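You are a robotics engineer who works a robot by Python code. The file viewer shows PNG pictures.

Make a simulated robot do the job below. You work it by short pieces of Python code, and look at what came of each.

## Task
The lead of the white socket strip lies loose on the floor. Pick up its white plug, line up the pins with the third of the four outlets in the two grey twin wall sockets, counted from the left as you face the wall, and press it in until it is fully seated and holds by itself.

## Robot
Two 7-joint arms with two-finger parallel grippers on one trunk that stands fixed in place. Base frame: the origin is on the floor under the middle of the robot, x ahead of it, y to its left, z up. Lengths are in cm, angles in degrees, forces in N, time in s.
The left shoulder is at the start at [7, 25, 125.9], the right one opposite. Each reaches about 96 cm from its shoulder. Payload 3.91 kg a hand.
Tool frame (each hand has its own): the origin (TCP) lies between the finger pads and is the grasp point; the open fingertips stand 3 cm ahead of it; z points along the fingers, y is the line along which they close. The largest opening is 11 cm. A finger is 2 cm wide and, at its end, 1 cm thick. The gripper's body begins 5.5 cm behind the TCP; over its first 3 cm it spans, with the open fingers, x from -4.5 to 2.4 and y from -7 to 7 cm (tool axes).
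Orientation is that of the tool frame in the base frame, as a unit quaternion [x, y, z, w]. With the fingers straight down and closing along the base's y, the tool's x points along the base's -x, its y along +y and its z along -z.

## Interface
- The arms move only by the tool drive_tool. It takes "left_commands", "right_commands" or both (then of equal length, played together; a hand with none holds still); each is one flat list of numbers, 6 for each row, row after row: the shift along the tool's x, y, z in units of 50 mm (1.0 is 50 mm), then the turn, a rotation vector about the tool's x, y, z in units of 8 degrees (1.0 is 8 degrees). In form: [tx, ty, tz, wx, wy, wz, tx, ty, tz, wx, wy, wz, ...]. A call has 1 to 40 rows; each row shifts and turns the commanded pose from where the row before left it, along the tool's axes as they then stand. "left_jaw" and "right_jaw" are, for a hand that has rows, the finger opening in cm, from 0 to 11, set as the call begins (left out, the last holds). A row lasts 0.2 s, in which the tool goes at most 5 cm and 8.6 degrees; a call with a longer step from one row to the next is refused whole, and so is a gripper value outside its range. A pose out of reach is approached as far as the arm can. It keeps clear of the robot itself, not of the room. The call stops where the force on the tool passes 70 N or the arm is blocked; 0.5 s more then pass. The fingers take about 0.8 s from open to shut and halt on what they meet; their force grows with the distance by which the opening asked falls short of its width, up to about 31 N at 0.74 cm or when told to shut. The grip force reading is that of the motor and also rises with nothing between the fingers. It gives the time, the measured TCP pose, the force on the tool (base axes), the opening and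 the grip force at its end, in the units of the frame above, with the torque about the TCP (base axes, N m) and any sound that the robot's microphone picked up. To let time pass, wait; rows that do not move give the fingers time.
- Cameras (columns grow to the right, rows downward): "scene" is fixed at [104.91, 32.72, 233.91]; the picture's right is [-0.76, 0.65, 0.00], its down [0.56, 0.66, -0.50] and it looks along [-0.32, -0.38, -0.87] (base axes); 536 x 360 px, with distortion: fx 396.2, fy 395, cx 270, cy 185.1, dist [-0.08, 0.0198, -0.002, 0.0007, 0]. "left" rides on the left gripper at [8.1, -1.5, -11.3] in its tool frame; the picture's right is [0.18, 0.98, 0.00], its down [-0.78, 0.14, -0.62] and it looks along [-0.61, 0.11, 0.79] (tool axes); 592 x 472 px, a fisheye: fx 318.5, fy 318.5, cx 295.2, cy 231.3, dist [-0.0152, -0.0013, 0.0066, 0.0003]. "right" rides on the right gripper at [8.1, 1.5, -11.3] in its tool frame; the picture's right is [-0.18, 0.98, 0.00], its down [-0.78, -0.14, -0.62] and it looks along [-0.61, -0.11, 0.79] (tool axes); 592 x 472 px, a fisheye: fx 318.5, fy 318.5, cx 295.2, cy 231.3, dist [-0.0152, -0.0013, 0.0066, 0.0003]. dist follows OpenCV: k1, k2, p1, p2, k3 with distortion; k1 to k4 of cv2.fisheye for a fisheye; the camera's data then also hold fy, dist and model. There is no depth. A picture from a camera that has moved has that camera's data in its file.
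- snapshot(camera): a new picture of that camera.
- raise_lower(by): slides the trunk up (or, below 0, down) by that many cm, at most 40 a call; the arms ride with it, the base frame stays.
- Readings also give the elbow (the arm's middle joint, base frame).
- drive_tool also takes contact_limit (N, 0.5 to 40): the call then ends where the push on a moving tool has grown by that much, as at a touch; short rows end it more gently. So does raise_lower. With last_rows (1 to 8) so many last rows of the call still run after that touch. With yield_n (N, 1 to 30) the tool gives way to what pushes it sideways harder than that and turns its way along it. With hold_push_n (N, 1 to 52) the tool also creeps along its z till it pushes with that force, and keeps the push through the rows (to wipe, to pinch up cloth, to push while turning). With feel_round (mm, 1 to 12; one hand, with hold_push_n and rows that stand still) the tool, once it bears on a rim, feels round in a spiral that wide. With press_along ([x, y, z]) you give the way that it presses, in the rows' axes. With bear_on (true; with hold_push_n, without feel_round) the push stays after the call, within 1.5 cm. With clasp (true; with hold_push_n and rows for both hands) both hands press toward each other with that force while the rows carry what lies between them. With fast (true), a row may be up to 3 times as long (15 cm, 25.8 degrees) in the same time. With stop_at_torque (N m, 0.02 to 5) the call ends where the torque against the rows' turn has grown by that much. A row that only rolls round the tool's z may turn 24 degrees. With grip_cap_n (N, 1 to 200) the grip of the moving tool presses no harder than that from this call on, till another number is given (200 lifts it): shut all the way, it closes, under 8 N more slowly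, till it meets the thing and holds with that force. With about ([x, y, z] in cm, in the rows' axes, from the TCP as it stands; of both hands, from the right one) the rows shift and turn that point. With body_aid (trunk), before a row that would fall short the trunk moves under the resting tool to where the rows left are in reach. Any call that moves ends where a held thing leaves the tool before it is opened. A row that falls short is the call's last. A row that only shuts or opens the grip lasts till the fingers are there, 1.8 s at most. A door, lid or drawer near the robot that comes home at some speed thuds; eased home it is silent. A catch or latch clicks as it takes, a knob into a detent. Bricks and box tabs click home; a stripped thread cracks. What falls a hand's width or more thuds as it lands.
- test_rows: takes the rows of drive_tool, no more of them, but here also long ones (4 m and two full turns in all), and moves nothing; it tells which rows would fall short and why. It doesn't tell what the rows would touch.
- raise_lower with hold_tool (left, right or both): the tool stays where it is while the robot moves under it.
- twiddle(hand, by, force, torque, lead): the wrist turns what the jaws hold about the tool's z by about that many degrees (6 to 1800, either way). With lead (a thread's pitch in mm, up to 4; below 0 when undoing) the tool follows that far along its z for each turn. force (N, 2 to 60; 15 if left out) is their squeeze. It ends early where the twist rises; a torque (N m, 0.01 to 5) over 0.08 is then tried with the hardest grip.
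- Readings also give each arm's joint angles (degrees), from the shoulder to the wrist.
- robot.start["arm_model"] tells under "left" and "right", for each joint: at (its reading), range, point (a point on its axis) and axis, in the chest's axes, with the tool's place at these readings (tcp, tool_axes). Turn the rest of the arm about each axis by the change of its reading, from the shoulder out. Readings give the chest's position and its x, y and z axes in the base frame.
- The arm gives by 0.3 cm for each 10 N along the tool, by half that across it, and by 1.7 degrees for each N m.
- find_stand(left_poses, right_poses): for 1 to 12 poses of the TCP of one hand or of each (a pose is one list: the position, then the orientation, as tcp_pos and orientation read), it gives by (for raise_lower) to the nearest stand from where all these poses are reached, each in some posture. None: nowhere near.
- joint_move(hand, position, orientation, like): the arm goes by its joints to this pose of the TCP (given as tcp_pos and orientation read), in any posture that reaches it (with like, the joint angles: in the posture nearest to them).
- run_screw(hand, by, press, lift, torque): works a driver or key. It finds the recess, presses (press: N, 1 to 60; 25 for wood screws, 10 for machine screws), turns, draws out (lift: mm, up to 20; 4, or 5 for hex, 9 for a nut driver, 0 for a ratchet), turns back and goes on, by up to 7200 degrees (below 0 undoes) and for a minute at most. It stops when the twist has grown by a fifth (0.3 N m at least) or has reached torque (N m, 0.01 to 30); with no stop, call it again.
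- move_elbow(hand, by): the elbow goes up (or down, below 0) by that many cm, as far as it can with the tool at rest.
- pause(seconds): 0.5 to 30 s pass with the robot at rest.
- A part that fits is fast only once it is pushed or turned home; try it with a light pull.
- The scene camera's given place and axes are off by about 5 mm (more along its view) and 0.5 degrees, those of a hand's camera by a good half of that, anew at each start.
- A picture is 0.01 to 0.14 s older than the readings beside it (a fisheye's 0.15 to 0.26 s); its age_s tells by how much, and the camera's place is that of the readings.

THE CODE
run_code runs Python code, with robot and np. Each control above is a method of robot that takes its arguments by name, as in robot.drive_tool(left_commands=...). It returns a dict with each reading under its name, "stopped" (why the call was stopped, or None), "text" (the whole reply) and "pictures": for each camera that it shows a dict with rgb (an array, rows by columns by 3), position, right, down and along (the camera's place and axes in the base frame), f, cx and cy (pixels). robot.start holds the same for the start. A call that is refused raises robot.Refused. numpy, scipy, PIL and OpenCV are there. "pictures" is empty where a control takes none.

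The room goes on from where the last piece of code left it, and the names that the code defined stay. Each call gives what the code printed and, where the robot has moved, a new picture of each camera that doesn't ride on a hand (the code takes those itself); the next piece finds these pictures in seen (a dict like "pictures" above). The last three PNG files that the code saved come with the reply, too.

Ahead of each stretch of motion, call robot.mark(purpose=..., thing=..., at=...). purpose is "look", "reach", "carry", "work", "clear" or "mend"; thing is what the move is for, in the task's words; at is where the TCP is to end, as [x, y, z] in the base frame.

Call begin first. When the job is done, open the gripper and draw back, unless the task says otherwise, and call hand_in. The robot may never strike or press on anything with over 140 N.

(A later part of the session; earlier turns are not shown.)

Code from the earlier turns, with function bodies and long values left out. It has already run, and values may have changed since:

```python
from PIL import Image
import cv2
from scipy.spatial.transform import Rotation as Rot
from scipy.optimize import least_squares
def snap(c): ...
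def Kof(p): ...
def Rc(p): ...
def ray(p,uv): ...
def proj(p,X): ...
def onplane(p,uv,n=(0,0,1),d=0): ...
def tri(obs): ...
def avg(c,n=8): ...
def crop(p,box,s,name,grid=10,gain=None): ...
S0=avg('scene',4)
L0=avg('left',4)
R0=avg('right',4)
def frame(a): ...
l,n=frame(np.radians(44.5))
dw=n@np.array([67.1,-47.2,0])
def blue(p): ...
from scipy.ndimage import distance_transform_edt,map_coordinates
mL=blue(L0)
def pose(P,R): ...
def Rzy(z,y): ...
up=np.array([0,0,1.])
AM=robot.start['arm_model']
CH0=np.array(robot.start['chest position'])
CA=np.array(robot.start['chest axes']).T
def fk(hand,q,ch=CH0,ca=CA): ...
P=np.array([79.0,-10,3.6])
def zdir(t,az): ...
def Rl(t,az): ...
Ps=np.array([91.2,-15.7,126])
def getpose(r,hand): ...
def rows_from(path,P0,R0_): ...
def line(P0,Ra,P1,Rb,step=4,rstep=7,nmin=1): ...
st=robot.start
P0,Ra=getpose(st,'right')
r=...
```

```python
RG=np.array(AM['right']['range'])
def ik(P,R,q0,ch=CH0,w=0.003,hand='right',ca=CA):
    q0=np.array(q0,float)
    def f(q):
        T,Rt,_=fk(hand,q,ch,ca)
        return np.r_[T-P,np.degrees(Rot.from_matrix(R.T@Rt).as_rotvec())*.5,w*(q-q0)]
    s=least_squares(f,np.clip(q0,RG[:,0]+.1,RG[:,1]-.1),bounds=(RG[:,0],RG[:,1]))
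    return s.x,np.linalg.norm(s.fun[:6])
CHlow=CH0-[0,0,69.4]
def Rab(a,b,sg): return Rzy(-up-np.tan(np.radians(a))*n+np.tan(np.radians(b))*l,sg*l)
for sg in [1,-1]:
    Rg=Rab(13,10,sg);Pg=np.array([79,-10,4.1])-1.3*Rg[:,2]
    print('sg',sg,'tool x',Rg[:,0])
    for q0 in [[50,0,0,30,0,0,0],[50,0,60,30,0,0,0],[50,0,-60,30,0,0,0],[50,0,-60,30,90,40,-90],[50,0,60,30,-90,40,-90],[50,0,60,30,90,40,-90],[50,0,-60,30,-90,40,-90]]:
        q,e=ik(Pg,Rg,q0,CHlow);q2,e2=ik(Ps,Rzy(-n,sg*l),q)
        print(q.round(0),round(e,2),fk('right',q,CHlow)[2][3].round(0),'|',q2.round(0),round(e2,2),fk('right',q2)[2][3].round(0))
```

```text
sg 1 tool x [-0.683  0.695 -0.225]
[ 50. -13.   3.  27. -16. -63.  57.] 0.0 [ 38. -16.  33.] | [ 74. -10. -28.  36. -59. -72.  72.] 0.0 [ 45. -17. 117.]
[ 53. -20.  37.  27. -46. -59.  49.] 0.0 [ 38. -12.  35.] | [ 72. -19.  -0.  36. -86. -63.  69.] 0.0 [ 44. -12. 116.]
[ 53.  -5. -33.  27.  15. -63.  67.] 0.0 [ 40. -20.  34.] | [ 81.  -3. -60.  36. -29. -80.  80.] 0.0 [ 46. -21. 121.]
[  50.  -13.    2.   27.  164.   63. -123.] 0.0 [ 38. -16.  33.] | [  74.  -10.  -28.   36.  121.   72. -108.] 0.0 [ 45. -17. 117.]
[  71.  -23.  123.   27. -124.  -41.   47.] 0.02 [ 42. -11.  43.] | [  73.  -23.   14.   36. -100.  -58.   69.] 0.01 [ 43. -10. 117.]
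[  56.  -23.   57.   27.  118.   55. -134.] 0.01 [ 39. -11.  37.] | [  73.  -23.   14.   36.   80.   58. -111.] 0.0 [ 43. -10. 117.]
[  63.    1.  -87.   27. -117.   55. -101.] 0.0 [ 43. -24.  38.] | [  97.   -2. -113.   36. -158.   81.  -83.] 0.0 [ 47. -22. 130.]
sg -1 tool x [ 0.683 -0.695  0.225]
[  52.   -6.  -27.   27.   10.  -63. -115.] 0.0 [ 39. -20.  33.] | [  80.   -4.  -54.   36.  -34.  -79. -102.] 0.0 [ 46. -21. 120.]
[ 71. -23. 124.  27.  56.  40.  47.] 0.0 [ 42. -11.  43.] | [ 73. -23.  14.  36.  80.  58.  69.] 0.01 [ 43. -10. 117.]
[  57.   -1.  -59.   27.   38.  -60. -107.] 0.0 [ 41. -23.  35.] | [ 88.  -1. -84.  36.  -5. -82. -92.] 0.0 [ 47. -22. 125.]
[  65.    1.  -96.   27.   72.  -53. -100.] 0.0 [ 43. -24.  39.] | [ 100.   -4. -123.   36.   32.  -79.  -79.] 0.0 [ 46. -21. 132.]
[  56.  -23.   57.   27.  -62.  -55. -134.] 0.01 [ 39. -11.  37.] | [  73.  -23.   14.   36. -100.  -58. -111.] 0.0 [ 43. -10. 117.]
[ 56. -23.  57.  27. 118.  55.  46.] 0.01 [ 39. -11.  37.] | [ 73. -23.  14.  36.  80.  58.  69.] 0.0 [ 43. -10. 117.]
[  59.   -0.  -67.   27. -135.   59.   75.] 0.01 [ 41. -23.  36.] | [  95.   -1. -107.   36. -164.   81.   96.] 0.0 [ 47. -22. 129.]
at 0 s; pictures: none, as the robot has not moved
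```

```python
qs=np.array(st['right_joint angles'])
Rg=Rab(13,10,-1);Ppre=np.array([79,-10,4.1])-14*Rg[:,2]+[0,0,69.4];print(Ppre)
P0,Ra=getpose(st,'right')
for q0 in [[59,0,-67,47,-135,59,75],[57,-1,-59,47,38,-60,-107],[70,10,-110,47,-90,70,75],[50,0,-20,47,0,-70,-110],[70,10,-110,47,90,-70,-100]]:
    q,e=ik(Ppre,Rg,q0);print(q.round(0),round(e,3))
    for s in np.linspace(0,1,9):
        T,R,pts=fk('right',qs+(q-qs)*s)
        d=Ppre-P0;u=np.clip((T-P0)@d/(d@d),0,1)
        print('   ',T.round(0),'z',R[:,2].round(1),'off line',np.linalg.norm(T-P0-u*d).round(0),'wall: tcp',(T@n-dw).round(0),'wrist',(pts[5]@n-dw).round(0),'elbow',(pts[3]@n-dw).round(0))
```

```text
[75.134 -9.448 86.944]
[  60.   13.  -66.   62. -135.   79.   88.] 0.001
    [ 29. -18. 157.] z [ 0.  0. -1.] off line 0.0 wall: tcp 47.0 wrist 47.0 elbow 41.0
    [ 35. -35. 158.] z [ 0.2  0.2 -1. ] off line 18.0 wall: tcp 31.0 wrist 31.0 elbow 37.0
    [ 40. -52. 150.] z [ 0.4  0.3 -0.9] off line 36.0 wall: tcp 15.0 wrist 16.0 elbow 33.0
    [ 45. -64. 136.] z [ 0.4  0.4 -0.8] off line 48.0 wall: tcp 4.0 wrist 4.0 elbow 30.0
    [ 52. -66. 118.] z [ 0.3  0.4 -0.9] off line 52.0 wall: tcp -3.0 wrist -3.0 elbow 26.0
    [ 60. -59. 102.] z [ 0.2  0.4 -0.9] off line 47.0 wall: tcp -3.0 wrist -5.0 elbow 24.0
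    [ 67. -45.  91.] z [ 0.1  0.3 -0.9] off line 34.0 wall: tcp 2.0 wrist -1.0 elbow 23.0
    [ 72. -27.  86.] z [ 0.1  0.1 -1. ] off line 18.0 wall: tcp 11.0 wrist 10.0 elbow 25.0
    [75. -9. 87.] z [ 0.3 -0.  -1. ] off line 0.0 wall: tcp 21.0 wrist 26.0 elbow 29.0
[ 56.  11. -58.  62.  38. -82. -95.] 0.001
    [ 29. -18. 157.] z [ 0.  0. -1.] off line 0.0 wall: tcp 47.0 wrist 47.0 elbow 41.0
    [ 35. -27. 162.] z [ 0.2  0.7 -0.7] off line 11.0 wall: tcp 37.0 wrist 31.0 elbow 37.0
    [ 42. -42. 166.] z [ 0.5  0.9 -0.1] off line 28.0 wall: tcp 22.0 wrist 16.0 elbow 33.0
    [ 50. -60. 161.] z [0.7 0.6 0.4] off line 47.0 wall: tcp 3.0 wrist 4.0 elbow 29.0
    [ 61. -73. 145.] z [0.9 0.  0.5] off line 60.0 wall: tcp -14.0 wrist -3.0 elbow 26.0
    [ 73. -72. 122.] z [ 1.  -0.2  0.1] off line 61.0 wall: tcp -22.0 wrist -5.0 elbow 24.0
    [ 81. -55. 102.] z [ 0.9 -0.2 -0.4] off line 47.0 wall: tcp -16.0 wrist -1.0 elbow 24.0
    [ 82. -31.  90.] z [ 0.6 -0.  -0.8] off line 23.0 wall: tcp 1.0 wrist 10.0 elbow 26.0
    [75. -9. 87.] z [ 0.3 -0.  -1. ] off line 0.0 wall: tcp 21.0 wrist 26.0 elbow 30.0
[  81.   14. -108.   62. -104.   60.  100.] 0.002
    [ 29. -18. 157.] z [ 0.  0. -1.] off line 0.0 wall: tcp 47.0 wrist 47.0 elbow 41.0
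    [ 35. -36. 157.] z [ 0.2  0.3 -0.9] off line 18.0 wall: tcp 30.0 wrist 30.0 elbow 38.0
    [ 40. -53. 149.] z [ 0.4  0.4 -0.8] off line 36.0 wall: tcp 15.0 wrist 14.0 elbow 34.0
    [ 47. -62. 133.] z [ 0.4  0.5 -0.8] off line 46.0 wall: tcp 4.0 wrist 2.0 elbow 30.0
    [ 55. -60. 115.] z [ 0.3  0.6 -0.7] off line 47.0 wall: tcp -1.0 wrist -4.0 elbow 26.0
    [ 63. -49. 100.] z [ 0.2  0.6 -0.8] off line 38.0 wall: tcp 2.0 wrist -4.0 elbow 22.0
    [ 68. -34.  91.] z [ 0.1  0.5 -0.9] off line 24.0 wall: tcp 9.0 wrist 3.0 elbow 20.0
    [ 72. -20.  87.] z [ 0.1  0.2 -1. ] off line 11.0 wall: tcp 16.0 wrist 14.0 elbow 21.0
    [75. -9. 87.] z [ 0.3 -0.  -1. ] off line 0.0 wall: tcp 21.0 wrist 26.0 elbow 25.0
[  44.   -4.  -22.   62.    5.  -89. -115.] 0.001
    [ 29. -18. 157.] z [ 0.  0. -1.] off line 0.0 wall: tcp 47.0 wrist 47.0 elbow 41.0
    [ 35. -27. 163.] z [ 0.3  0.7 -0.7] off line 12.0 wall: tcp 37.0 wrist 32.0 elbow 36.0
    [ 41. -43. 167.] z [ 0.5  0.8 -0. ] off line 29.0 wall: tcp 21.0 wrist 17.0 elbow 32.0
    [ 48. -63. 163.] z [0.7 0.5 0.5] off line 49.0 wall: tcp 2.0 wrist 5.0 elbow 28.0
    [ 57. -78. 146.] z [ 0.8 -0.1  0.6] off line 64.0 wall: tcp -15.0 wrist -3.0 elbow 27.0
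    [ 68. -79. 122.] z [ 0.8 -0.5  0.2] off line 67.0 wall: tcp -23.0 wrist -5.0 elbow 27.0
    [ 77. -64. 100.] z [ 0.8 -0.5 -0.3] off line 54.0 wall: tcp -19.0 wrist -2.0 elbow 29.0
    [ 80. -37.  88.] z [ 0.6 -0.2 -0.8] off line 29.0 wall: tcp -2.0 wrist 9.0 elbow 33.0
    [75. -9. 87.] z [ 0.3 -0.  -1. ] off line 0.0 wall: tcp 21.0 wrist 26.0 elbow 40.0
[  81.   14. -108.   62.   76.  -60.  -80.] 0.001
    [ 29. -18. 157.] z [ 0.  0. -1.] off line 0.0 wall: tcp 47.0 wrist 47.0 elbow 41.0
    [ 34. -28. 161.] z [ 0.2  0.7 -0.7] off line 12.0 wall: tcp 37.0 wrist 30.0 elbow 38.0
    [ 41. -43. 163.] z [ 0.4  0.9 -0.1] off line 28.0 wall: tcp 21.0 wrist 14.0 elbow 34.0
    [ 51. -60. 156.] z [0.6 0.6 0.4] off line 46.0 wall: tcp 2.0 wrist 2.0 elbow 30.0
    [ 65. -67. 138.] z [0.8 0.2 0.5] off line 55.0 wall: tcp -12.0 wrist -4.0 elbow 26.0
    [ 78. -58. 118.] z [1.  0.1 0.1] off line 50.0 wall: tcp -16.0 wrist -4.0 elbow 22.0
    [ 84. -39. 101.] z [ 0.9  0.2 -0.4] off line 32.0 wall: tcp -6.0 wrist 3.0 elbow 20.0
    [ 82. -19.  90.] z [ 0.6  0.3 -0.8] off line 12.0 wall: tcp 10.0 wrist 14.0 elbow 21.0
    [75. -9. 87.] z [ 0.3 -0.  -1. ] off line 0.0 wall: tcp 21.0 wrist 26.0 elbow 25.0
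at 0 s; pictures: none, as the robot has not moved
```

```python
from scipy.optimize import minimize
qpre,e=ik(Ppre,Rg,[57,-1,-59,47,38,-60,-107])
TL,RL,ptsL=fk('left',st['left_joint angles'])
def seg(qa,qb,N=11):
    out=[fk('right',qa+(qb-qa)*s) for s in np.linspace(0,1,N)]
    T=np.array([o[0] for o in out]);W=np.array([o[2][5] for o in out]);E=np.array([o[2][3] for o in out]);Z=np.array([o[1][:,2] for o in out])
    d=T[-1]-T[0];u=np.clip((T-T[0])@d/(d@d),0,1);off=np.linalg.norm(T-T[0]-u[:,None]*d,axis=1)
    return T,W,E,Z,off,[o[1] for o in out]
def cost(qm):
    c=0
    for a,b in [(qs,qm),(qm,qpre)]:
        T,W,E,Z,off,Rs=seg(a,b,7)
        c+=np.linalg.norm(np.diff(T,axis=0),axis=1).sum()+.5*np.linalg.norm(np.diff(W,axis=0),axis=1).sum()
        c+=.12*sum(np.degrees(Rot.from_matrix(Rs[i].T@Rs[i+1]).magnitude()) for i in range(len(Rs)-1))
        c+=3*(np.maximum(off-13,0)**2).sum()+(np.maximum(20-(T@n-dw),0)**2).sum()+(np.maximum(22-(W@n-dw),0)**2).sum()
        c+=(np.maximum(29-T[:,0],0)**2).sum()+(np.maximum(29-W[:,0],0)**2).sum()
    return c
s=minimize(cost,np.array([25,75,0,125,0,20,-110.]),bounds=[(a+8,b-10) for a,b in RG],method='L-BFGS-B',options=dict(maxiter=40))
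qm=s.x;print(qm.round(0),s.fun)
for a,b in [(qs,qm),(qm,qpre)]:
    T,W,E,Z,off,Rs=seg(a,b,9)
    for i in range(9): print(T[i].round(0),W[i].round(0),E[i].round(0),Z[i].round(1),Rs[i][:,0].round(1),off[i].round(0),(T[i]@n-dw).round(0),(W[i]@n-dw).round(0),(E[i]@n-dw).round(0))
```

```text
[  36.   58.  -26.  134.   63.   20. -152.] 213.77223299244798
[ 29. -18. 157.] [ 29. -18. 176.] [ 10. -46. 160.] [ 0.  0. -1.] [-1.  0. -0.] 0.0 47.0 47.0 41.0
[ 29. -22. 155.] [ 31. -29. 173.] [  8. -52. 155.] [-0.1  0.4 -0.9] [-1.  -0.   0.1] 4.0 45.0 38.0 38.0
[ 30. -25. 154.] [ 32. -38. 167.] [  6. -57. 149.] [-0.1  0.7 -0.7] [-1.  -0.   0.1] 6.0 42.0 31.0 36.0
[ 31. -27. 154.] [ 34. -45. 160.] [  6. -61. 142.] [-0.1  0.9 -0.3] [-1.  -0.1  0.2] 9.0 39.0 25.0 33.0
[ 34. -30. 153.] [ 36. -49. 151.] [  6. -64. 135.] [-0.1  1.   0.1] [-0.9 -0.1  0.3] 11.0 36.0 21.0 31.0
[ 37. -32. 151.] [ 38. -49. 143.] [  8. -65. 128.] [-0.1  0.9  0.4] [-0.9 -0.3  0.4] 13.0 32.0 19.0 28.0
[ 41. -31. 148.] [ 40. -45. 135.] [ 12. -64. 120.] [0.1 0.7 0.7] [-0.7 -0.4  0.5] 12.0 30.0 21.0 26.0
[ 44. -27. 144.] [ 41. -39. 130.] [ 16. -62. 114.] [0.2 0.6 0.8] [-0.5 -0.6  0.6] 8.0 30.0 24.0 25.0
[ 45. -19. 140.] [ 40. -31. 126.] [ 21. -58. 109.] [0.3 0.6 0.7] [-0.2 -0.7  0.7] 0.0 35.0 30.0 24.0
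[ 45. -19. 140.] [ 40. -31. 126.] [ 21. -58. 109.] [0.3 0.6 0.7] [-0.2 -0.7  0.7] 0.0 35.0 30.0 24.0
[ 55. -18. 135.] [ 46. -31. 124.] [ 24. -56. 107.] [0.5 0.7 0.6] [-0.  -0.6  0.8] 6.0 30.0 27.0 24.0
[ 63. -16. 128.] [ 51. -29. 121.] [ 27. -53. 106.] [0.6 0.7 0.4] [ 0.2 -0.6  0.8] 10.0 25.0 24.0 24.0
[ 70. -15. 120.] [ 56. -27. 118.] [ 30. -50. 104.] [0.7 0.7 0.1] [ 0.4 -0.6  0.7] 12.0 22.0 22.0 24.0
[ 74. -13. 112.] [ 60. -24. 115.] [ 32. -47. 104.] [ 0.8  0.6 -0.2] [ 0.6 -0.5  0.6] 12.0 20.0 21.0 25.0
[ 77. -11. 104.] [ 63. -21. 113.] [ 35. -43. 103.] [ 0.7  0.5 -0.5] [ 0.7 -0.5  0.5] 10.0 19.0 21.0 26.0
[ 78. -10.  97.] [ 66. -17. 110.] [ 37. -39. 104.] [ 0.6  0.4 -0.7] [ 0.7 -0.6  0.3] 7.0 19.0 22.0 27.0
[77. -9. 91.] [ 68. -13. 107.] [ 39. -35. 104.] [ 0.5  0.2 -0.9] [ 0.7 -0.6  0.2] 3.0 20.0 24.0 28.0
[75. -9. 87.] [ 70.  -9. 105.] [ 40. -31. 105.] [ 0.3 -0.  -1. ] [ 0.7 -0.7  0.2] 0.0 21.0 26.0 30.0
at 0 s; pictures: none, as the robot has not moved
```

```python
import time
t0=time.time()
for seed in [[40,40,-30,125,0,0,-110.],[10,50,0,125,-10,-40,-110.],[40,40,-60,125,60,-30,-110.],[10,30,-20,120,20,-30,-110.]]:
    s=minimize(cost,np.array(seed),bounds=[(a+8,b-10) for a,b in RG],method='L-BFGS-B',options=dict(maxiter=25))
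    T,R,pts=fk('right',s.x);print(s.x.round(0),round(s.fun,1),T.round(0),R[:,2].round(2),time.time()-t0)
```

```text
[  36.   58.  -27.  134.   63.   19. -129.] 214.2 [ 46. -19. 139.] [0.28 0.65 0.7 ] 0.5468437671661377
[  36.   58.  -26.  134.   63.   20. -116.] 214.5 [ 45. -19. 140.] [0.27 0.64 0.72] 1.2697243690490723
[  37.   59.  -29.  134.   65.   23. -146.] 213.9 [ 45. -19. 139.] [0.27 0.63 0.73] 1.7803552150726318
[  34.   58.  -24.  134.   65.   19. -138.] 214.0 [ 46. -20. 139.] [0.3  0.62 0.72] 2.401615619659424
at 0 s; pictures: none, as the robot has not moved
```

```python
qm=np.array([36,57,-27,133,61,14,-114.])
ok=True
for a,b in [(qs,qm),(qm,qpre)]:
    T,W,E,Z,off,Rs=seg(a,b,15);print(off.max(),(T@n-dw).min(),(W@n-dw).min());ok&=off.max()<17 and (T@n-dw).min()>16
Tm,Rm,_=fk('right',qm)
def show(r):
    print({k:r.get(k) for k in ['stopped','clock','right_tcp_pos','right_orientation','right_contact_force','right_torque','right_grip_width','right_grip_force','right_joint angles','right_elbow','trunk travel left (down, up)','chest position']})
    print([x for x in r['text'].split('\n') if not x.startswith(('left_','right_','chest','trunk','clock'))])
if ok:
    robot.mark(purpose='reach',thing='white plug',at=[float(x) for x in Ppre])
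    pm=pose(Tm,Rm);r=robot.joint_move(hand='right',position=pm[:3],orientation=pm[3:],like=list(map(float,qm)));show(r)
    if r['stopped'] is None and np.abs(np.array(r['right_joint angles'])-qm).max()<15:
        pm=pose(Ppre,Rg);r=robot.joint_move(hand='right',position=pm[:3],orientation=pm[3:],like=list(map(float,qpre)));show(r)
    st=r
    R1=avg('right',4);crop(R1,(0,0,592,472),2,'a.png',50)
```

```text
14.226842431457126 27.90425560802268 18.874207731267028
10.715001651651457 19.106756896202263 21.52742568203164
Traceback (most recent call last):
  File "code12", line 12, in <module>
    pm=pose(Tm,Rm);r=robot.joint_move(hand='right',position=pm[:3],orientation=pm[3:],like=list(map(float,qm)));show(r)
                     ~~~~~~~~~~~~~~~~^^^^^^^^^^^^^^^^^^^^^^^^^^^^^^^^^^^^^^^^^^^^^^^^^^^^^^^^^^^^^^^^^^^^^^^^^^
Refused: it found no way there; nothing moved
at 0 s; pictures: scene
```

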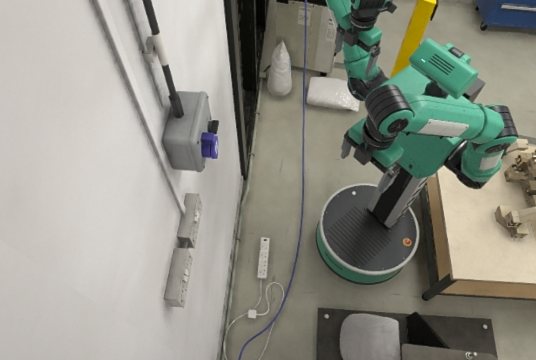

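```python
P0,Ra=getpose(st,'right')
for s in np.linspace(0.1,1,10):
    T,R,_=fk('right',qs+(qm-qs)*s)
    print(round(s,1),T.round(0),robot.find_stand(right_poses=[pose(T,R)])['by'])
path=[fk('right',qs+(qm-qs)*s)[:2] for s in np.linspace(0,1,21)[1:]]+[fk('right',qm+(qpre-qm)*s)[:2] for s in np.linspace(0,1,21)[1:]]
print(robot.test_rows(right_commands=rows_from(path[:20],P0,Ra))['text'])
print(robot.test_rows(right_commands=rows_from(path,P0,Ra))['text'])
```

```text
0.1 [ 30. -21. 156.] 0.0
0.2 [ 30. -24. 155.] 0.0
0.3 [ 31. -26. 154.] 0.0
0.4 [ 33. -28. 154.] 0.0
0.5 [ 35. -30. 153.] 0.0
0.6 [ 38. -32. 151.] 0.0
0.7 [ 42. -32. 149.] 0.0
0.8 [ 45. -30. 145.] 0.0
0.9 [ 47. -25. 141.] 0.0
1.0 [ 47. -18. 138.] 0.0
every row is in reach
right hand would fall short: row 30, 31, 32, 33, 34, 35, 36, 37, 38, 39, 40 (row 30: joint 1, 2 at its end (1 is at the shoulder); short by 1.3 cm and 2.0 degrees; another posture of the arm reaches the last pose; with body_aid the robot looks for a place from which the rows are in reach)
at 0 s; pictures: scene
```

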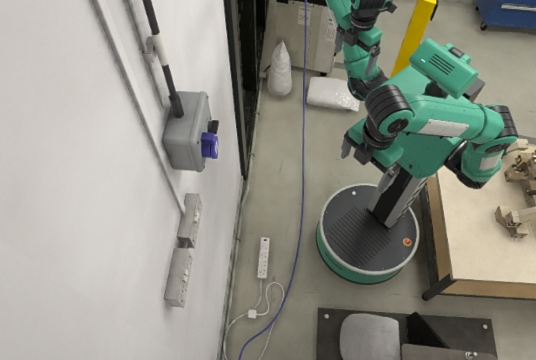

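```python
cands=[[36,45,-30,125,55,-10,-110],[30,40,-25,125,45,-25,-110],[36,57,-27,125,61,30,-114],[30,35,-20,128,40,-35,-110],[25,60,-10,128,40,40,-115],[20,70,0,130,30,55,-118],[36,57,-27,130,61,25,-90]]
good=[]
for c in cands:
    c=np.array(c,float);o=[]
    for a,b in [(qs,c),(c,qpre)]:
        T,W,E,Z,off,Rs=seg(a,b,15);o+=[off.max(),(T@n-dw).min(),(W@n-dw).min()]
    print(c,fk('right',c)[0].round(0),np.round(o))
    if o[0]<19 and min(o[1],o[4])>17 and min(o[2],o[5])>15: good.append(c)
for c in good:
    Tm,Rm,_=fk('right',c);pm=pose(Tm,Rm)
    try:
        r=robot.joint_move(hand='right',position=pm[:3],orientation=pm[3:],like=list(map(float,c)));show(r);st=r;qm=c;break
    except robot.Refused as e: print(c,e)
```

```text
[  36.   45.  -30.  125.   55.  -10. -110.] [ 57. -14. 128.] [23. 18. 15.  7. 21. 24.]
[  30.   40.  -25.  125.   45.  -25. -110.] [ 59. -14. 123.] [25. 15. 14.  5. 21. 25.]
[  36.   57.  -27.  125.   61.   30. -114.] [ 51. -24. 140.] [14. 25. 16. 12. 17. 19.]
[  30.   35.  -20.  128.   40.  -35. -110.] [ 59. -15. 125.] [25. 14. 15.  5. 21. 26.]
[  25.   60.  -10.  128.   40.   40. -115.] [ 42. -28. 142.] [ 8. 30. 18. 17. 12. 17.]
[  20.   70.    0.  130.   30.   55. -118.] [ 34. -28. 143.] [ 4. 37. 21. 23.  7. 14.]
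[ 36.  57. -27. 130.  61.  25. -90.] [ 48. -21. 140.] [14. 28. 18. 12. 18. 21.]
[ 36.  57. -27. 130.  61.  25. -90.] it found no way there; nothing moved
at 0 s; pictures: scene
```

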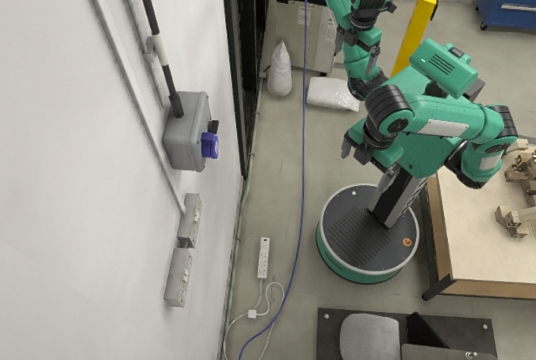

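```python
cands=[[30,40,-25,130,50,10,-110],[25,50,-10,130,40,30,-115],[25,60,-10,128,40,40,-115],[20,40,-20,130,60,50,-115],[20,40,-20,125,100,60,-115],[20,70,0,130,30,55,-118],[15,50,-10,125,0,80,-120]]
for c in cands:
    c=np.array(c,float);o=[]
    for a,b in [(qs,c),(c,qpre)]:
        T,W,E,Z,off,Rs=seg(a,b,15);o+=[off.max(),(T@n-dw).min(),(W@n-dw).min()]
    T,R,_=fk('right',c)
    print(c,T.round(0),R[:,2].round(1),np.round(o))
Tm,Rm,_=fk('right',qm)
S=dict(S0);im=S0['rgb'].copy();im=cv2.resize(im,None,fx=3,fy=3,interpolation=cv2.INTER_CUBIC)
T,W,E,Z,off,Rs=seg(qs,qm,9)
for A,col in [(T,(255,0,0)),(W,(0,255,0)),(E,(0,0,255))]:
    for uv in proj(S0,A): cv2.circle(im,tuple((uv*3).astype(int)),4,col,-1)
Image.fromarray(im).save('a.png')
crop(R0,(0,0,260,200),5,'b.png',20)
```

```text
[  30.   40.  -25.  130.   50.   10. -110.] [ 50. -15. 135.] [0.4 0.6 0.7] [18. 25. 16. 10. 21. 25.]
[  25.   50.  -10.  130.   40.   30. -115.] [ 44. -26. 141.] [0.1 0.5 0.9] [10. 29. 18. 14. 16. 20.]
[  25.   60.  -10.  128.   40.   40. -115.] [ 42. -28. 142.] [0.  0.6 0.8] [ 8. 30. 18. 17. 12. 17.]
[  20.   40.  -20.  130.   60.   50. -115.] [ 44. -27. 136.] [0.1 0.  1. ] [13. 27. 15. 14. 21. 25.]
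[  20.   40.  -20.  125.  100.   60. -115.] [ 54. -37. 129.] [ 0.5 -0.4  0.8] [20. 15. 14. 16. 16. 25.]
[  20.   70.    0.  130.   30.   55. -118.] [ 34. -28. 143.] [-0.3  0.7  0.6] [ 4. 37. 21. 23.  7. 14.]
[  15.   50.  -10.  125.    0.   80. -120.] [ 33. -25. 127.] [-0.6  0.6  0.5] [14. 31. 15. 20. 15. 20.]
at 0 s; pictures: a.png, b.png
```

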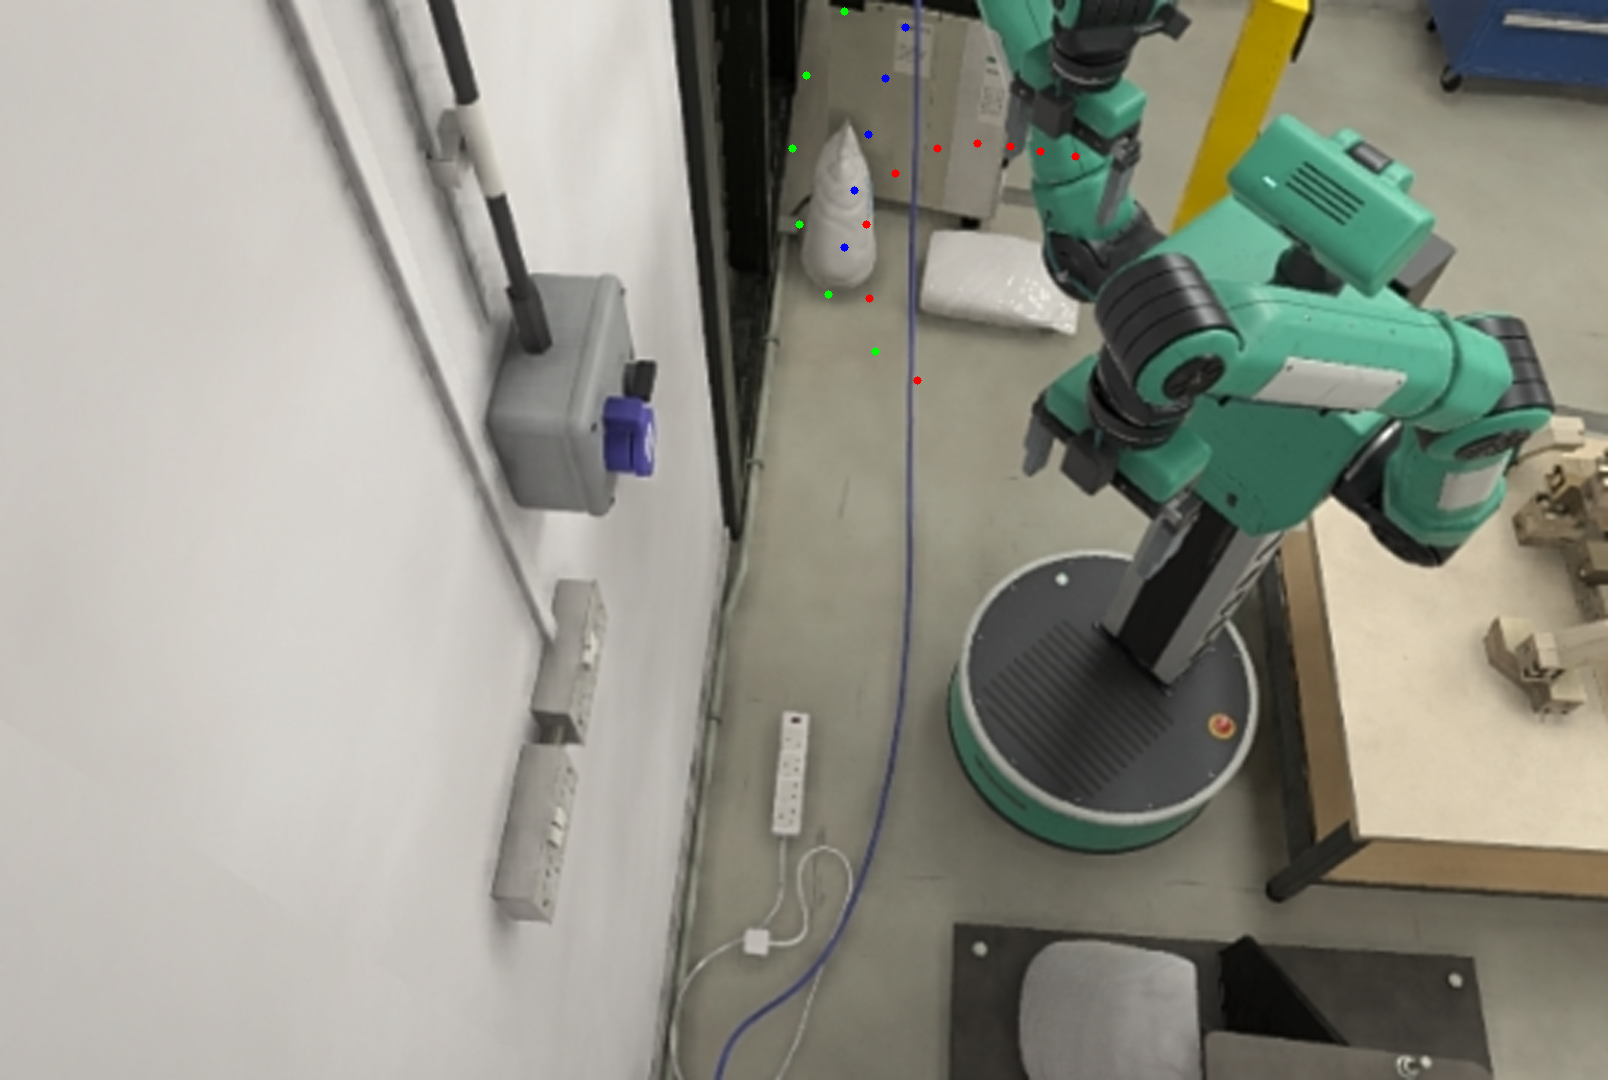

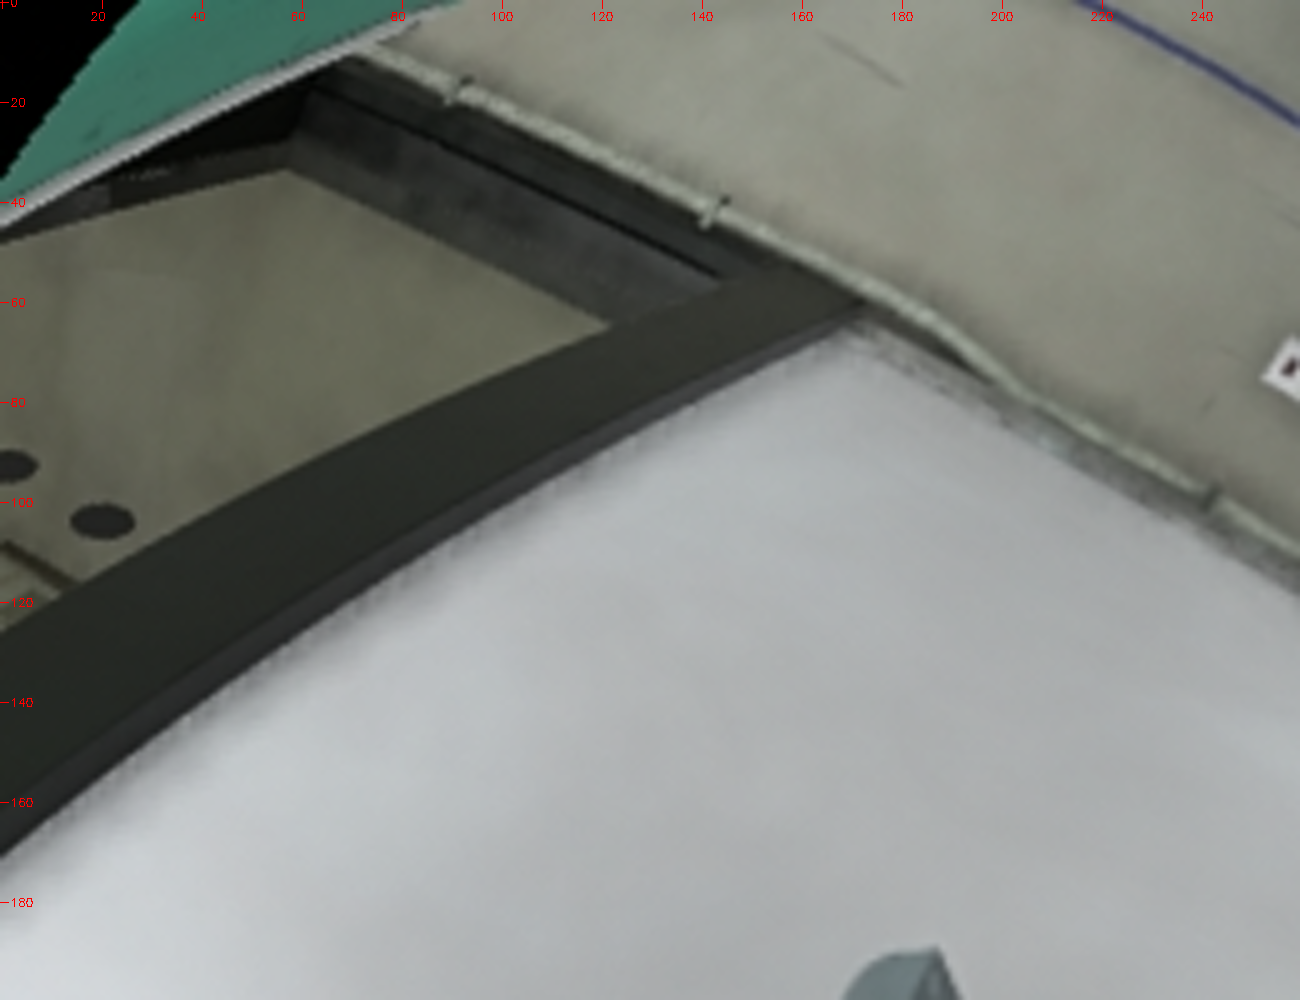

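```python
def cost2(qm):
    return cost(qm)+300*max(fk('right',qm)[1][2,2]+0.3,0)**2*10
res=[]
for seed in [[36,57,-27,130,-100,80,-110.],[0,40,-20,125,-100,50,-110.],[20,45,-40,125,60,-70,-110.],[-10,30,-20,120,-60,20,-110.]]:
    s=minimize(cost2,np.array(seed),bounds=[(a+8,b-12) for a,b in RG],method='L-BFGS-B',options=dict(maxiter=40))
    c=s.x;o=[]
    for a,b in [(qs,c),(c,qpre)]:
        T,W,E,Z,off,Rs=seg(a,b,15);o+=[off.max(),(T@n-dw).min(),(W@n-dw).min()]
    T,R,pts=fk('right',s.x);print(s.x.round(0),round(s.fun,1),T.round(0),R[:,2].round(2),np.round(o));res.append(c)
```

```text
[ -35.   39.   24.  132.  -70.   55. -123.] 543.5 [ 36. -29. 101.] [ 0.49  0.84 -0.24] [17. 23. 15. 15. 12. 23.]
[ -35.   39.   24.  132.  -70.   55. -123.] 543.5 [ 36. -29. 101.] [ 0.49  0.84 -0.24] [17. 23. 15. 15. 12. 23.]
[ -10.   76.  -22.  132.   50.   -2. -147.] 322.2 [ 45. -25. 101.] [ 0.66  0.71 -0.26] [16. 22. 16. 14. 17. 21.]
[ -10.   76.  -22.  132.   50.   -2. -147.] 322.2 [ 45. -25. 101.] [ 0.66  0.71 -0.26] [16. 22. 16. 14. 17. 21.]
at 0 s; pictures: none, as the robot has not moved
```

```python
cands=[[-10,76,-22,132,50,-2,-120],[-10,65,-15,130,50,-2,-120],[-10,76,-22,126,50,-2,-147],[-15,70,-22,136,30,10,-120]]
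for c in cands:
    c=np.array(c,float);o=[]
    for a,b in [(qs,c),(c,qpre)]:
        T,W,E,Z,off,Rs=seg(a,b,15);o+=[off.max(),(T@n-dw).min(),(W@n-dw).min()]
    Tm,Rm,_=fk('right',c);pm=pose(Tm,Rm);print(c,Tm.round(0),np.round(o))
    if o[0]>19.5 or o[1]<17 or o[2]<14: continue
    try:
        r=robot.joint_move(hand='right',position=pm[:3],orientation=pm[3:],like=list(map(float,c)));show(r);st=r;qm=c;break
    except robot.Refused as e: print(c,e)
```

```text
[ -10.   76.  -22.  132.   50.   -2. -120.] [ 45. -25. 101.] [16. 22. 16. 14. 17. 21.]
{'stopped': None, 'clock': 4.1, 'right_tcp_pos': [44.88, -24.95, 101.06], 'right_orientation': [0.792, -0.039, 0.392, -0.466], 'right_contact_force': [-1.1, -0.1, -0.1], 'right_torque': [0.0, 0.0, -0.01], 'right_grip_width': 11.0, 'right_grip_force': 0.1, 'right_joint angles': [-11.9, 75.7, -20.0, 132.8, 44.8, -2.5, -114.9], 'right_elbow': [6.67, -63.46, 115.16], 'trunk travel left (down, up)': [-69.4, 24.6], 'chest position': [0.34, -0.2, 125.77]}
[]
at 4 s; pictures: scene
```

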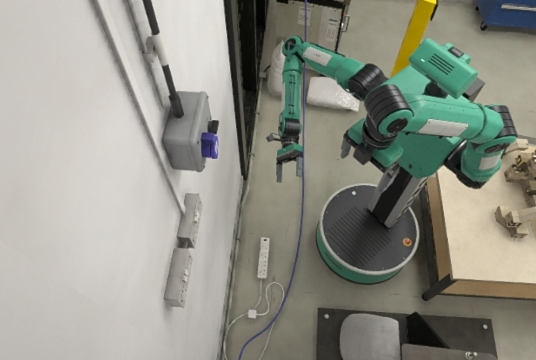

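```python
Rv=avg('right',4);crop(Rv,(0,0,592,472),2,'b.png',50)
qc=np.array(st['right_joint angles'])
T,W,E,Z,off,Rs=seg(qc,qpre,15)
cam=np.array([t+R@[10,1.5,-11.3] for t,R in zip(T,Rs)])
print(off.max(),(T@n-dw).min(),(W@n-dw).min(),(cam@n-dw).min(),(E@n-dw).min(),T[:,2].min())
if (cam@n-dw).min()>8:
    pm=pose(Ppre,Rg);r=robot.joint_move(hand='right',position=pm[:3],orientation=pm[3:],like=list(map(float,qpre)));show(r);st=r
    R1=avg('right',4);crop(R1,(0,0,592,472),2,'a.png',50)
```

```text
14.276663143136696 16.929786520310692 20.758342228650484 9.298431566879131 29.00213857206122 81.42439346258186
{'stopped': None, 'clock': 7.5, 'right_tcp_pos': [75.12, -9.33, 86.94], 'right_orientation': [0.917, -0.375, 0.135, -0.035], 'right_contact_force': [-0.1, 0.5, -0.8], 'right_torque': [0.01, -0.01, -0.01], 'right_grip_width': 11.0, 'right_grip_force': 0.1, 'right_joint angles': [55.7, 11.6, -57.3, 63.1, 37.3, -82.8, -94.9], 'right_elbow': [40.32, -31.56, 104.52], 'trunk travel left (down, up)': [-69.4, 24.6], 'chest position': [0.52, -0.09, 125.87]}
[]
at 8 s; pictures: scene, b.png, a.png
```

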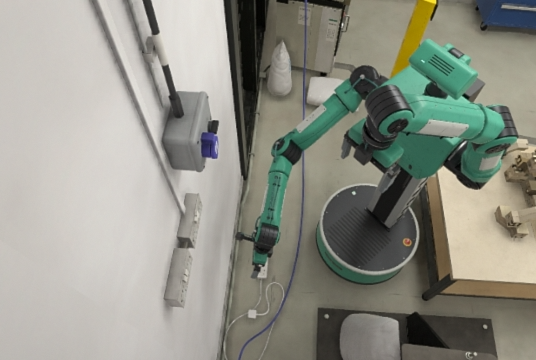

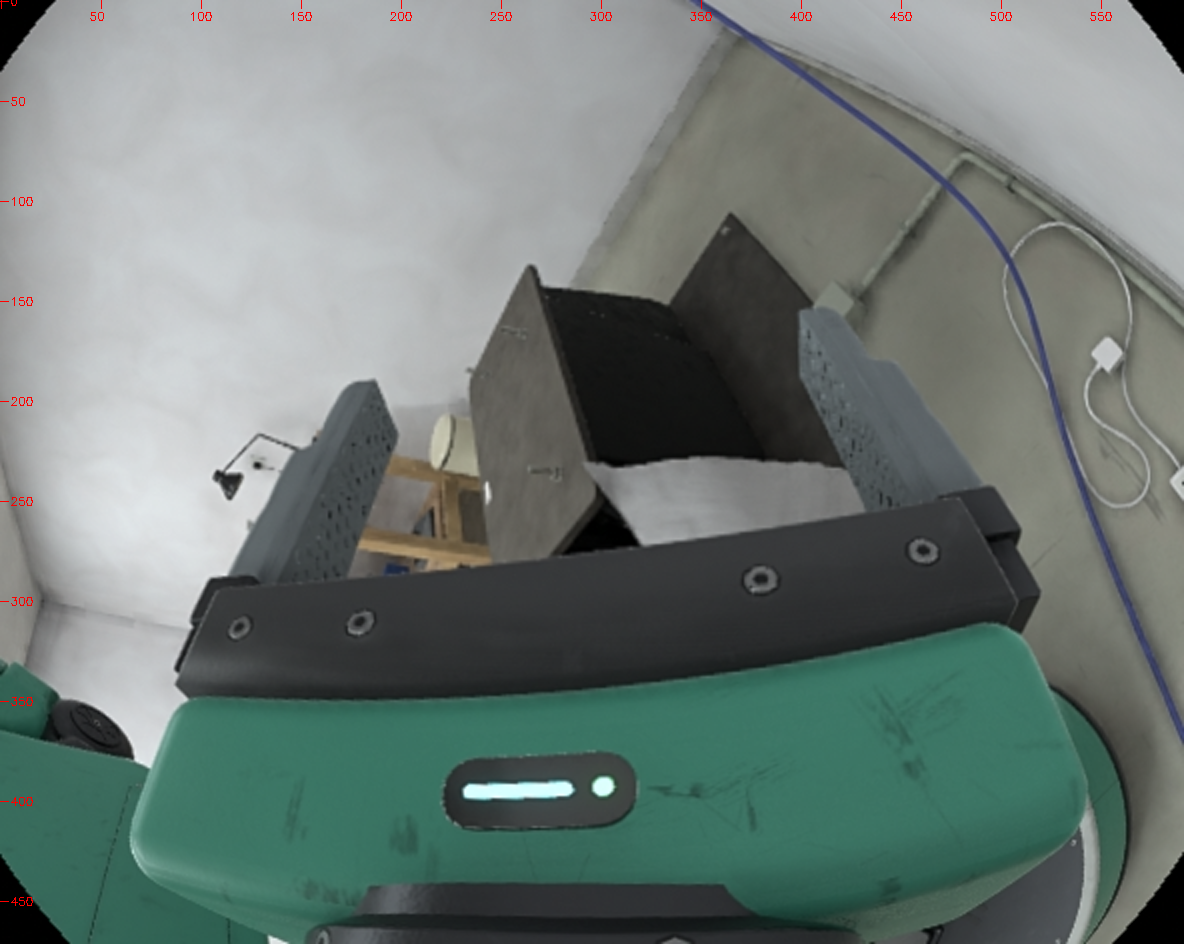

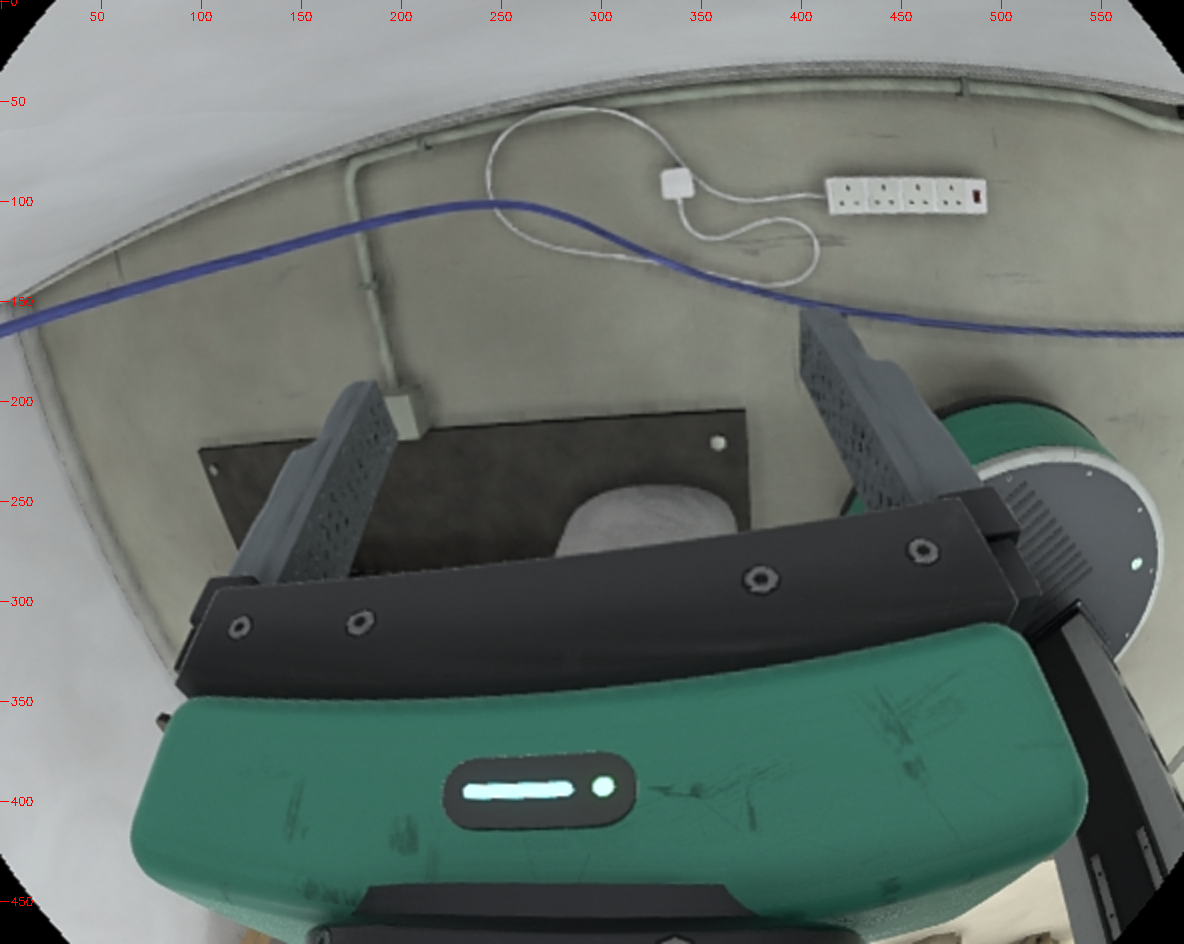

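```python
print('stand corner',tri([(L0,(421,39)),(R0,(486,74)),(S0,(402.7,344.3))]))
print('table leg',onplane(S0,(424,297.7)),[ (z,onplane(S0,(451.7,276.7),d=z),onplane(S0,(436.7,173),d=z)) for z in (40,60,75)])
print('plug',tri([(R1,(338.3,91.5)),(Rv,(553,177)),(R0,(326.7,124.7))]),onplane(R1,(338.3,91.5),d=4.2))
dV=distance_transform_edt(~blue(Rv));m1=blue(R1)
for u in range(10,460,30):
    vs=np.where(m1[80:180,u])[0]
    if len(vs)==0: continue
    r_=ray(R1,(u,vs.mean()+80));X=R1['position']+np.arange(20,130,.25)[:,None]*r_;X=X[X[:,2]>-3]
    a=proj(Rv,X);e=map_coordinates(dV,[a[:,1],a[:,0]],order=1,cval=99);a=proj(L0,X);e2=map_coordinates(distance_transform_edt(~mL),[a[:,1],a[:,0]],order=1,cval=99)
    print(u,X[e<e.min()+.1].mean(0),X[e2<e2.min()+.1].mean(0))
crop(R1,(300,60,420,160),9,'a.png');crop(Rv,(520,140,592,215),12,'b.png')
```

```text
stand corner (array([45.105, 52.503, 56.426]), [array([-2.591,  3.297]), array([-1.097, -0.636]), array([ 3.975, -0.739])])
table leg [-1.747 48.416  0.   ] [(40, array([-2.665, 48.287, 40.   ]), array([-46.46 ,   4.176,  40.   ])), (60, array([ 8.43 , 46.682, 60.   ]), array([-30.847,   7.12 ,  60.   ])), (75, array([16.752, 45.478, 75.   ]), array([-19.138,   9.328,  75.   ]))]
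plug (array([80.067, -9.486,  2.993]), [array([0.83 , 0.455]), array([1.178, 0.984]), array([0.961, 1.002])]) [80.301 -9.517  4.2  ]
10 [119.402  24.282  69.852] [115.472  20.641  72.553]
40 [114.043  19.883  66.752] [113.119  19.013  67.553]
70 [111.563  18.042  61.695] [111.175  17.672  62.111]
100 [109.378  16.38   56.177] [109.164  16.173  56.456]
130 [106.968  14.402  50.62 ] [107.005  14.438  50.561]
160 [104.639  12.12   44.578] [104.765  12.243  44.334]
190 [102.882  10.255  36.294] [102.611   9.99   36.941]
220 [100.941   8.554  25.681] [99.633  7.27  29.609]
250 [95.493  4.367 22.667] [95.575  4.451 22.341]
280 [86.941 -0.841 31.635] [89.381  2.565 15.936]
310 [80.412 -1.181 24.68 ] [81.341  2.153  7.329]
340 [72.642 -1.873 16.813] [71.874  0.914 -0.031]
370 [64.234 -4.176 10.4  ] [62.541 -2.595 -1.975]
400 [56.607 -8.271 11.063] [53.84  -7.255 -1.279]
430 [ 51.12  -13.193  17.5  ] [ 45.402 -12.662  -1.017]
at 8 s; pictures: a.png, b.png
```

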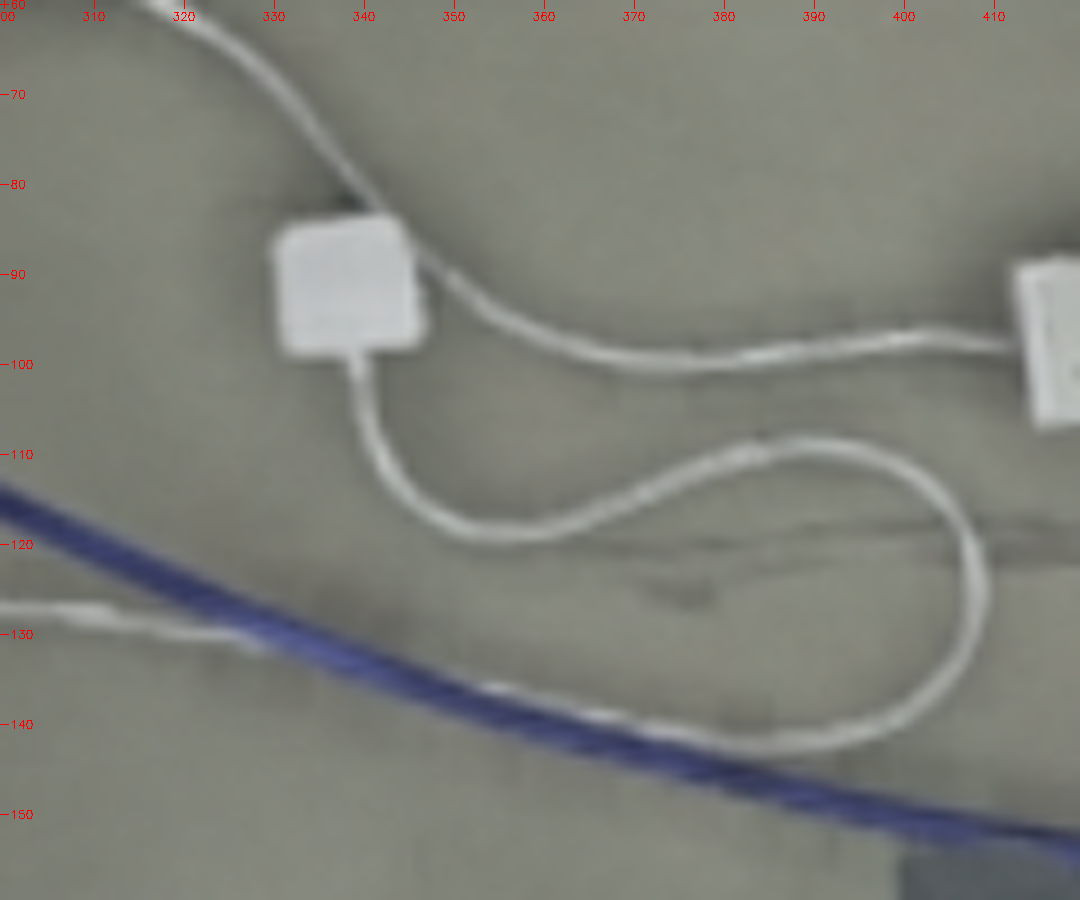

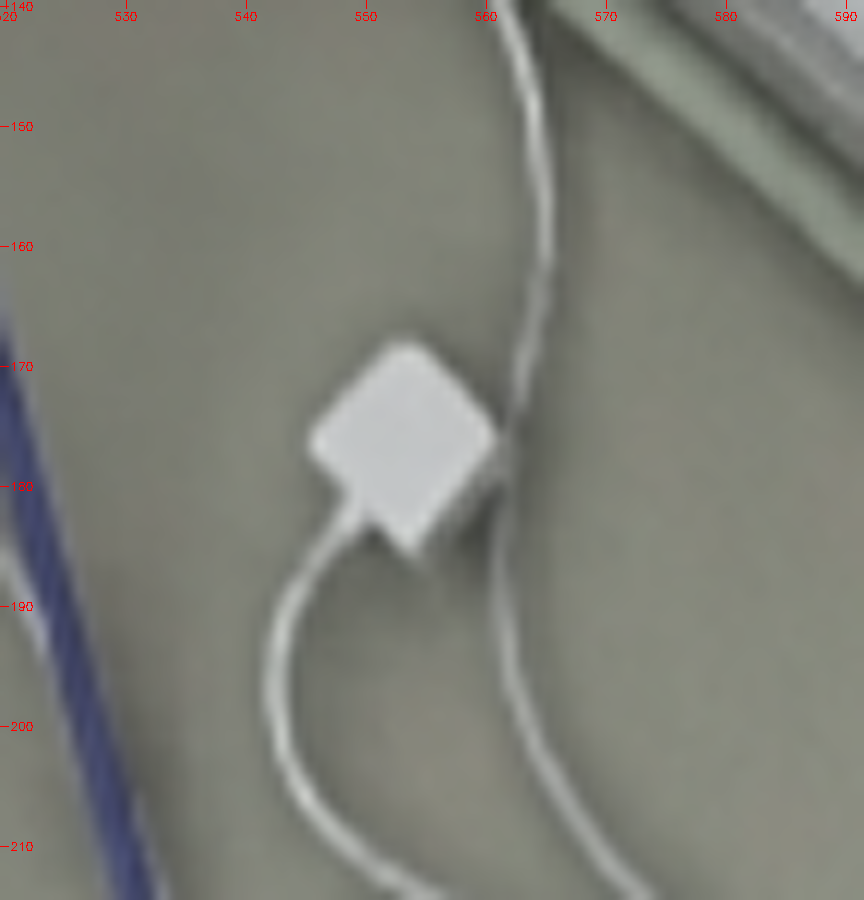

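```python
robot.mark(purpose='reach',thing='white plug',at=[75.1,-9.3,17.5])
r=robot.raise_lower(by=-40);show(r);st=r
R2=avg('right',4);L2=avg('left',4);crop(R2,(0,0,592,472),2,'a.png',50);crop(L2,(0,0,592,472),2,'b.png',50);crop(R2,(290,60,390,150),10,'c.png')
```

```text
{'stopped': None, 'clock': 13.1, 'right_tcp_pos': [75.05, -9.37, 47.06], 'right_orientation': [0.917, -0.374, 0.135, -0.035], 'right_contact_force': [-1.0, 0.2, 0.0], 'right_torque': [0.02, -0.02, 0.01], 'right_grip_width': 11.0, 'right_grip_force': 0.0, 'right_joint angles': [56.1, 11.7, -58.0, 62.7, 37.8, -82.3, -94.7], 'right_elbow': [40.22, -31.14, 64.57], 'trunk travel left (down, up)': [-29.4, 64.6], 'chest position': [0.2, -0.04, 85.97]}
[]
at 13 s; pictures: scene, a.png, b.png, c.png
```

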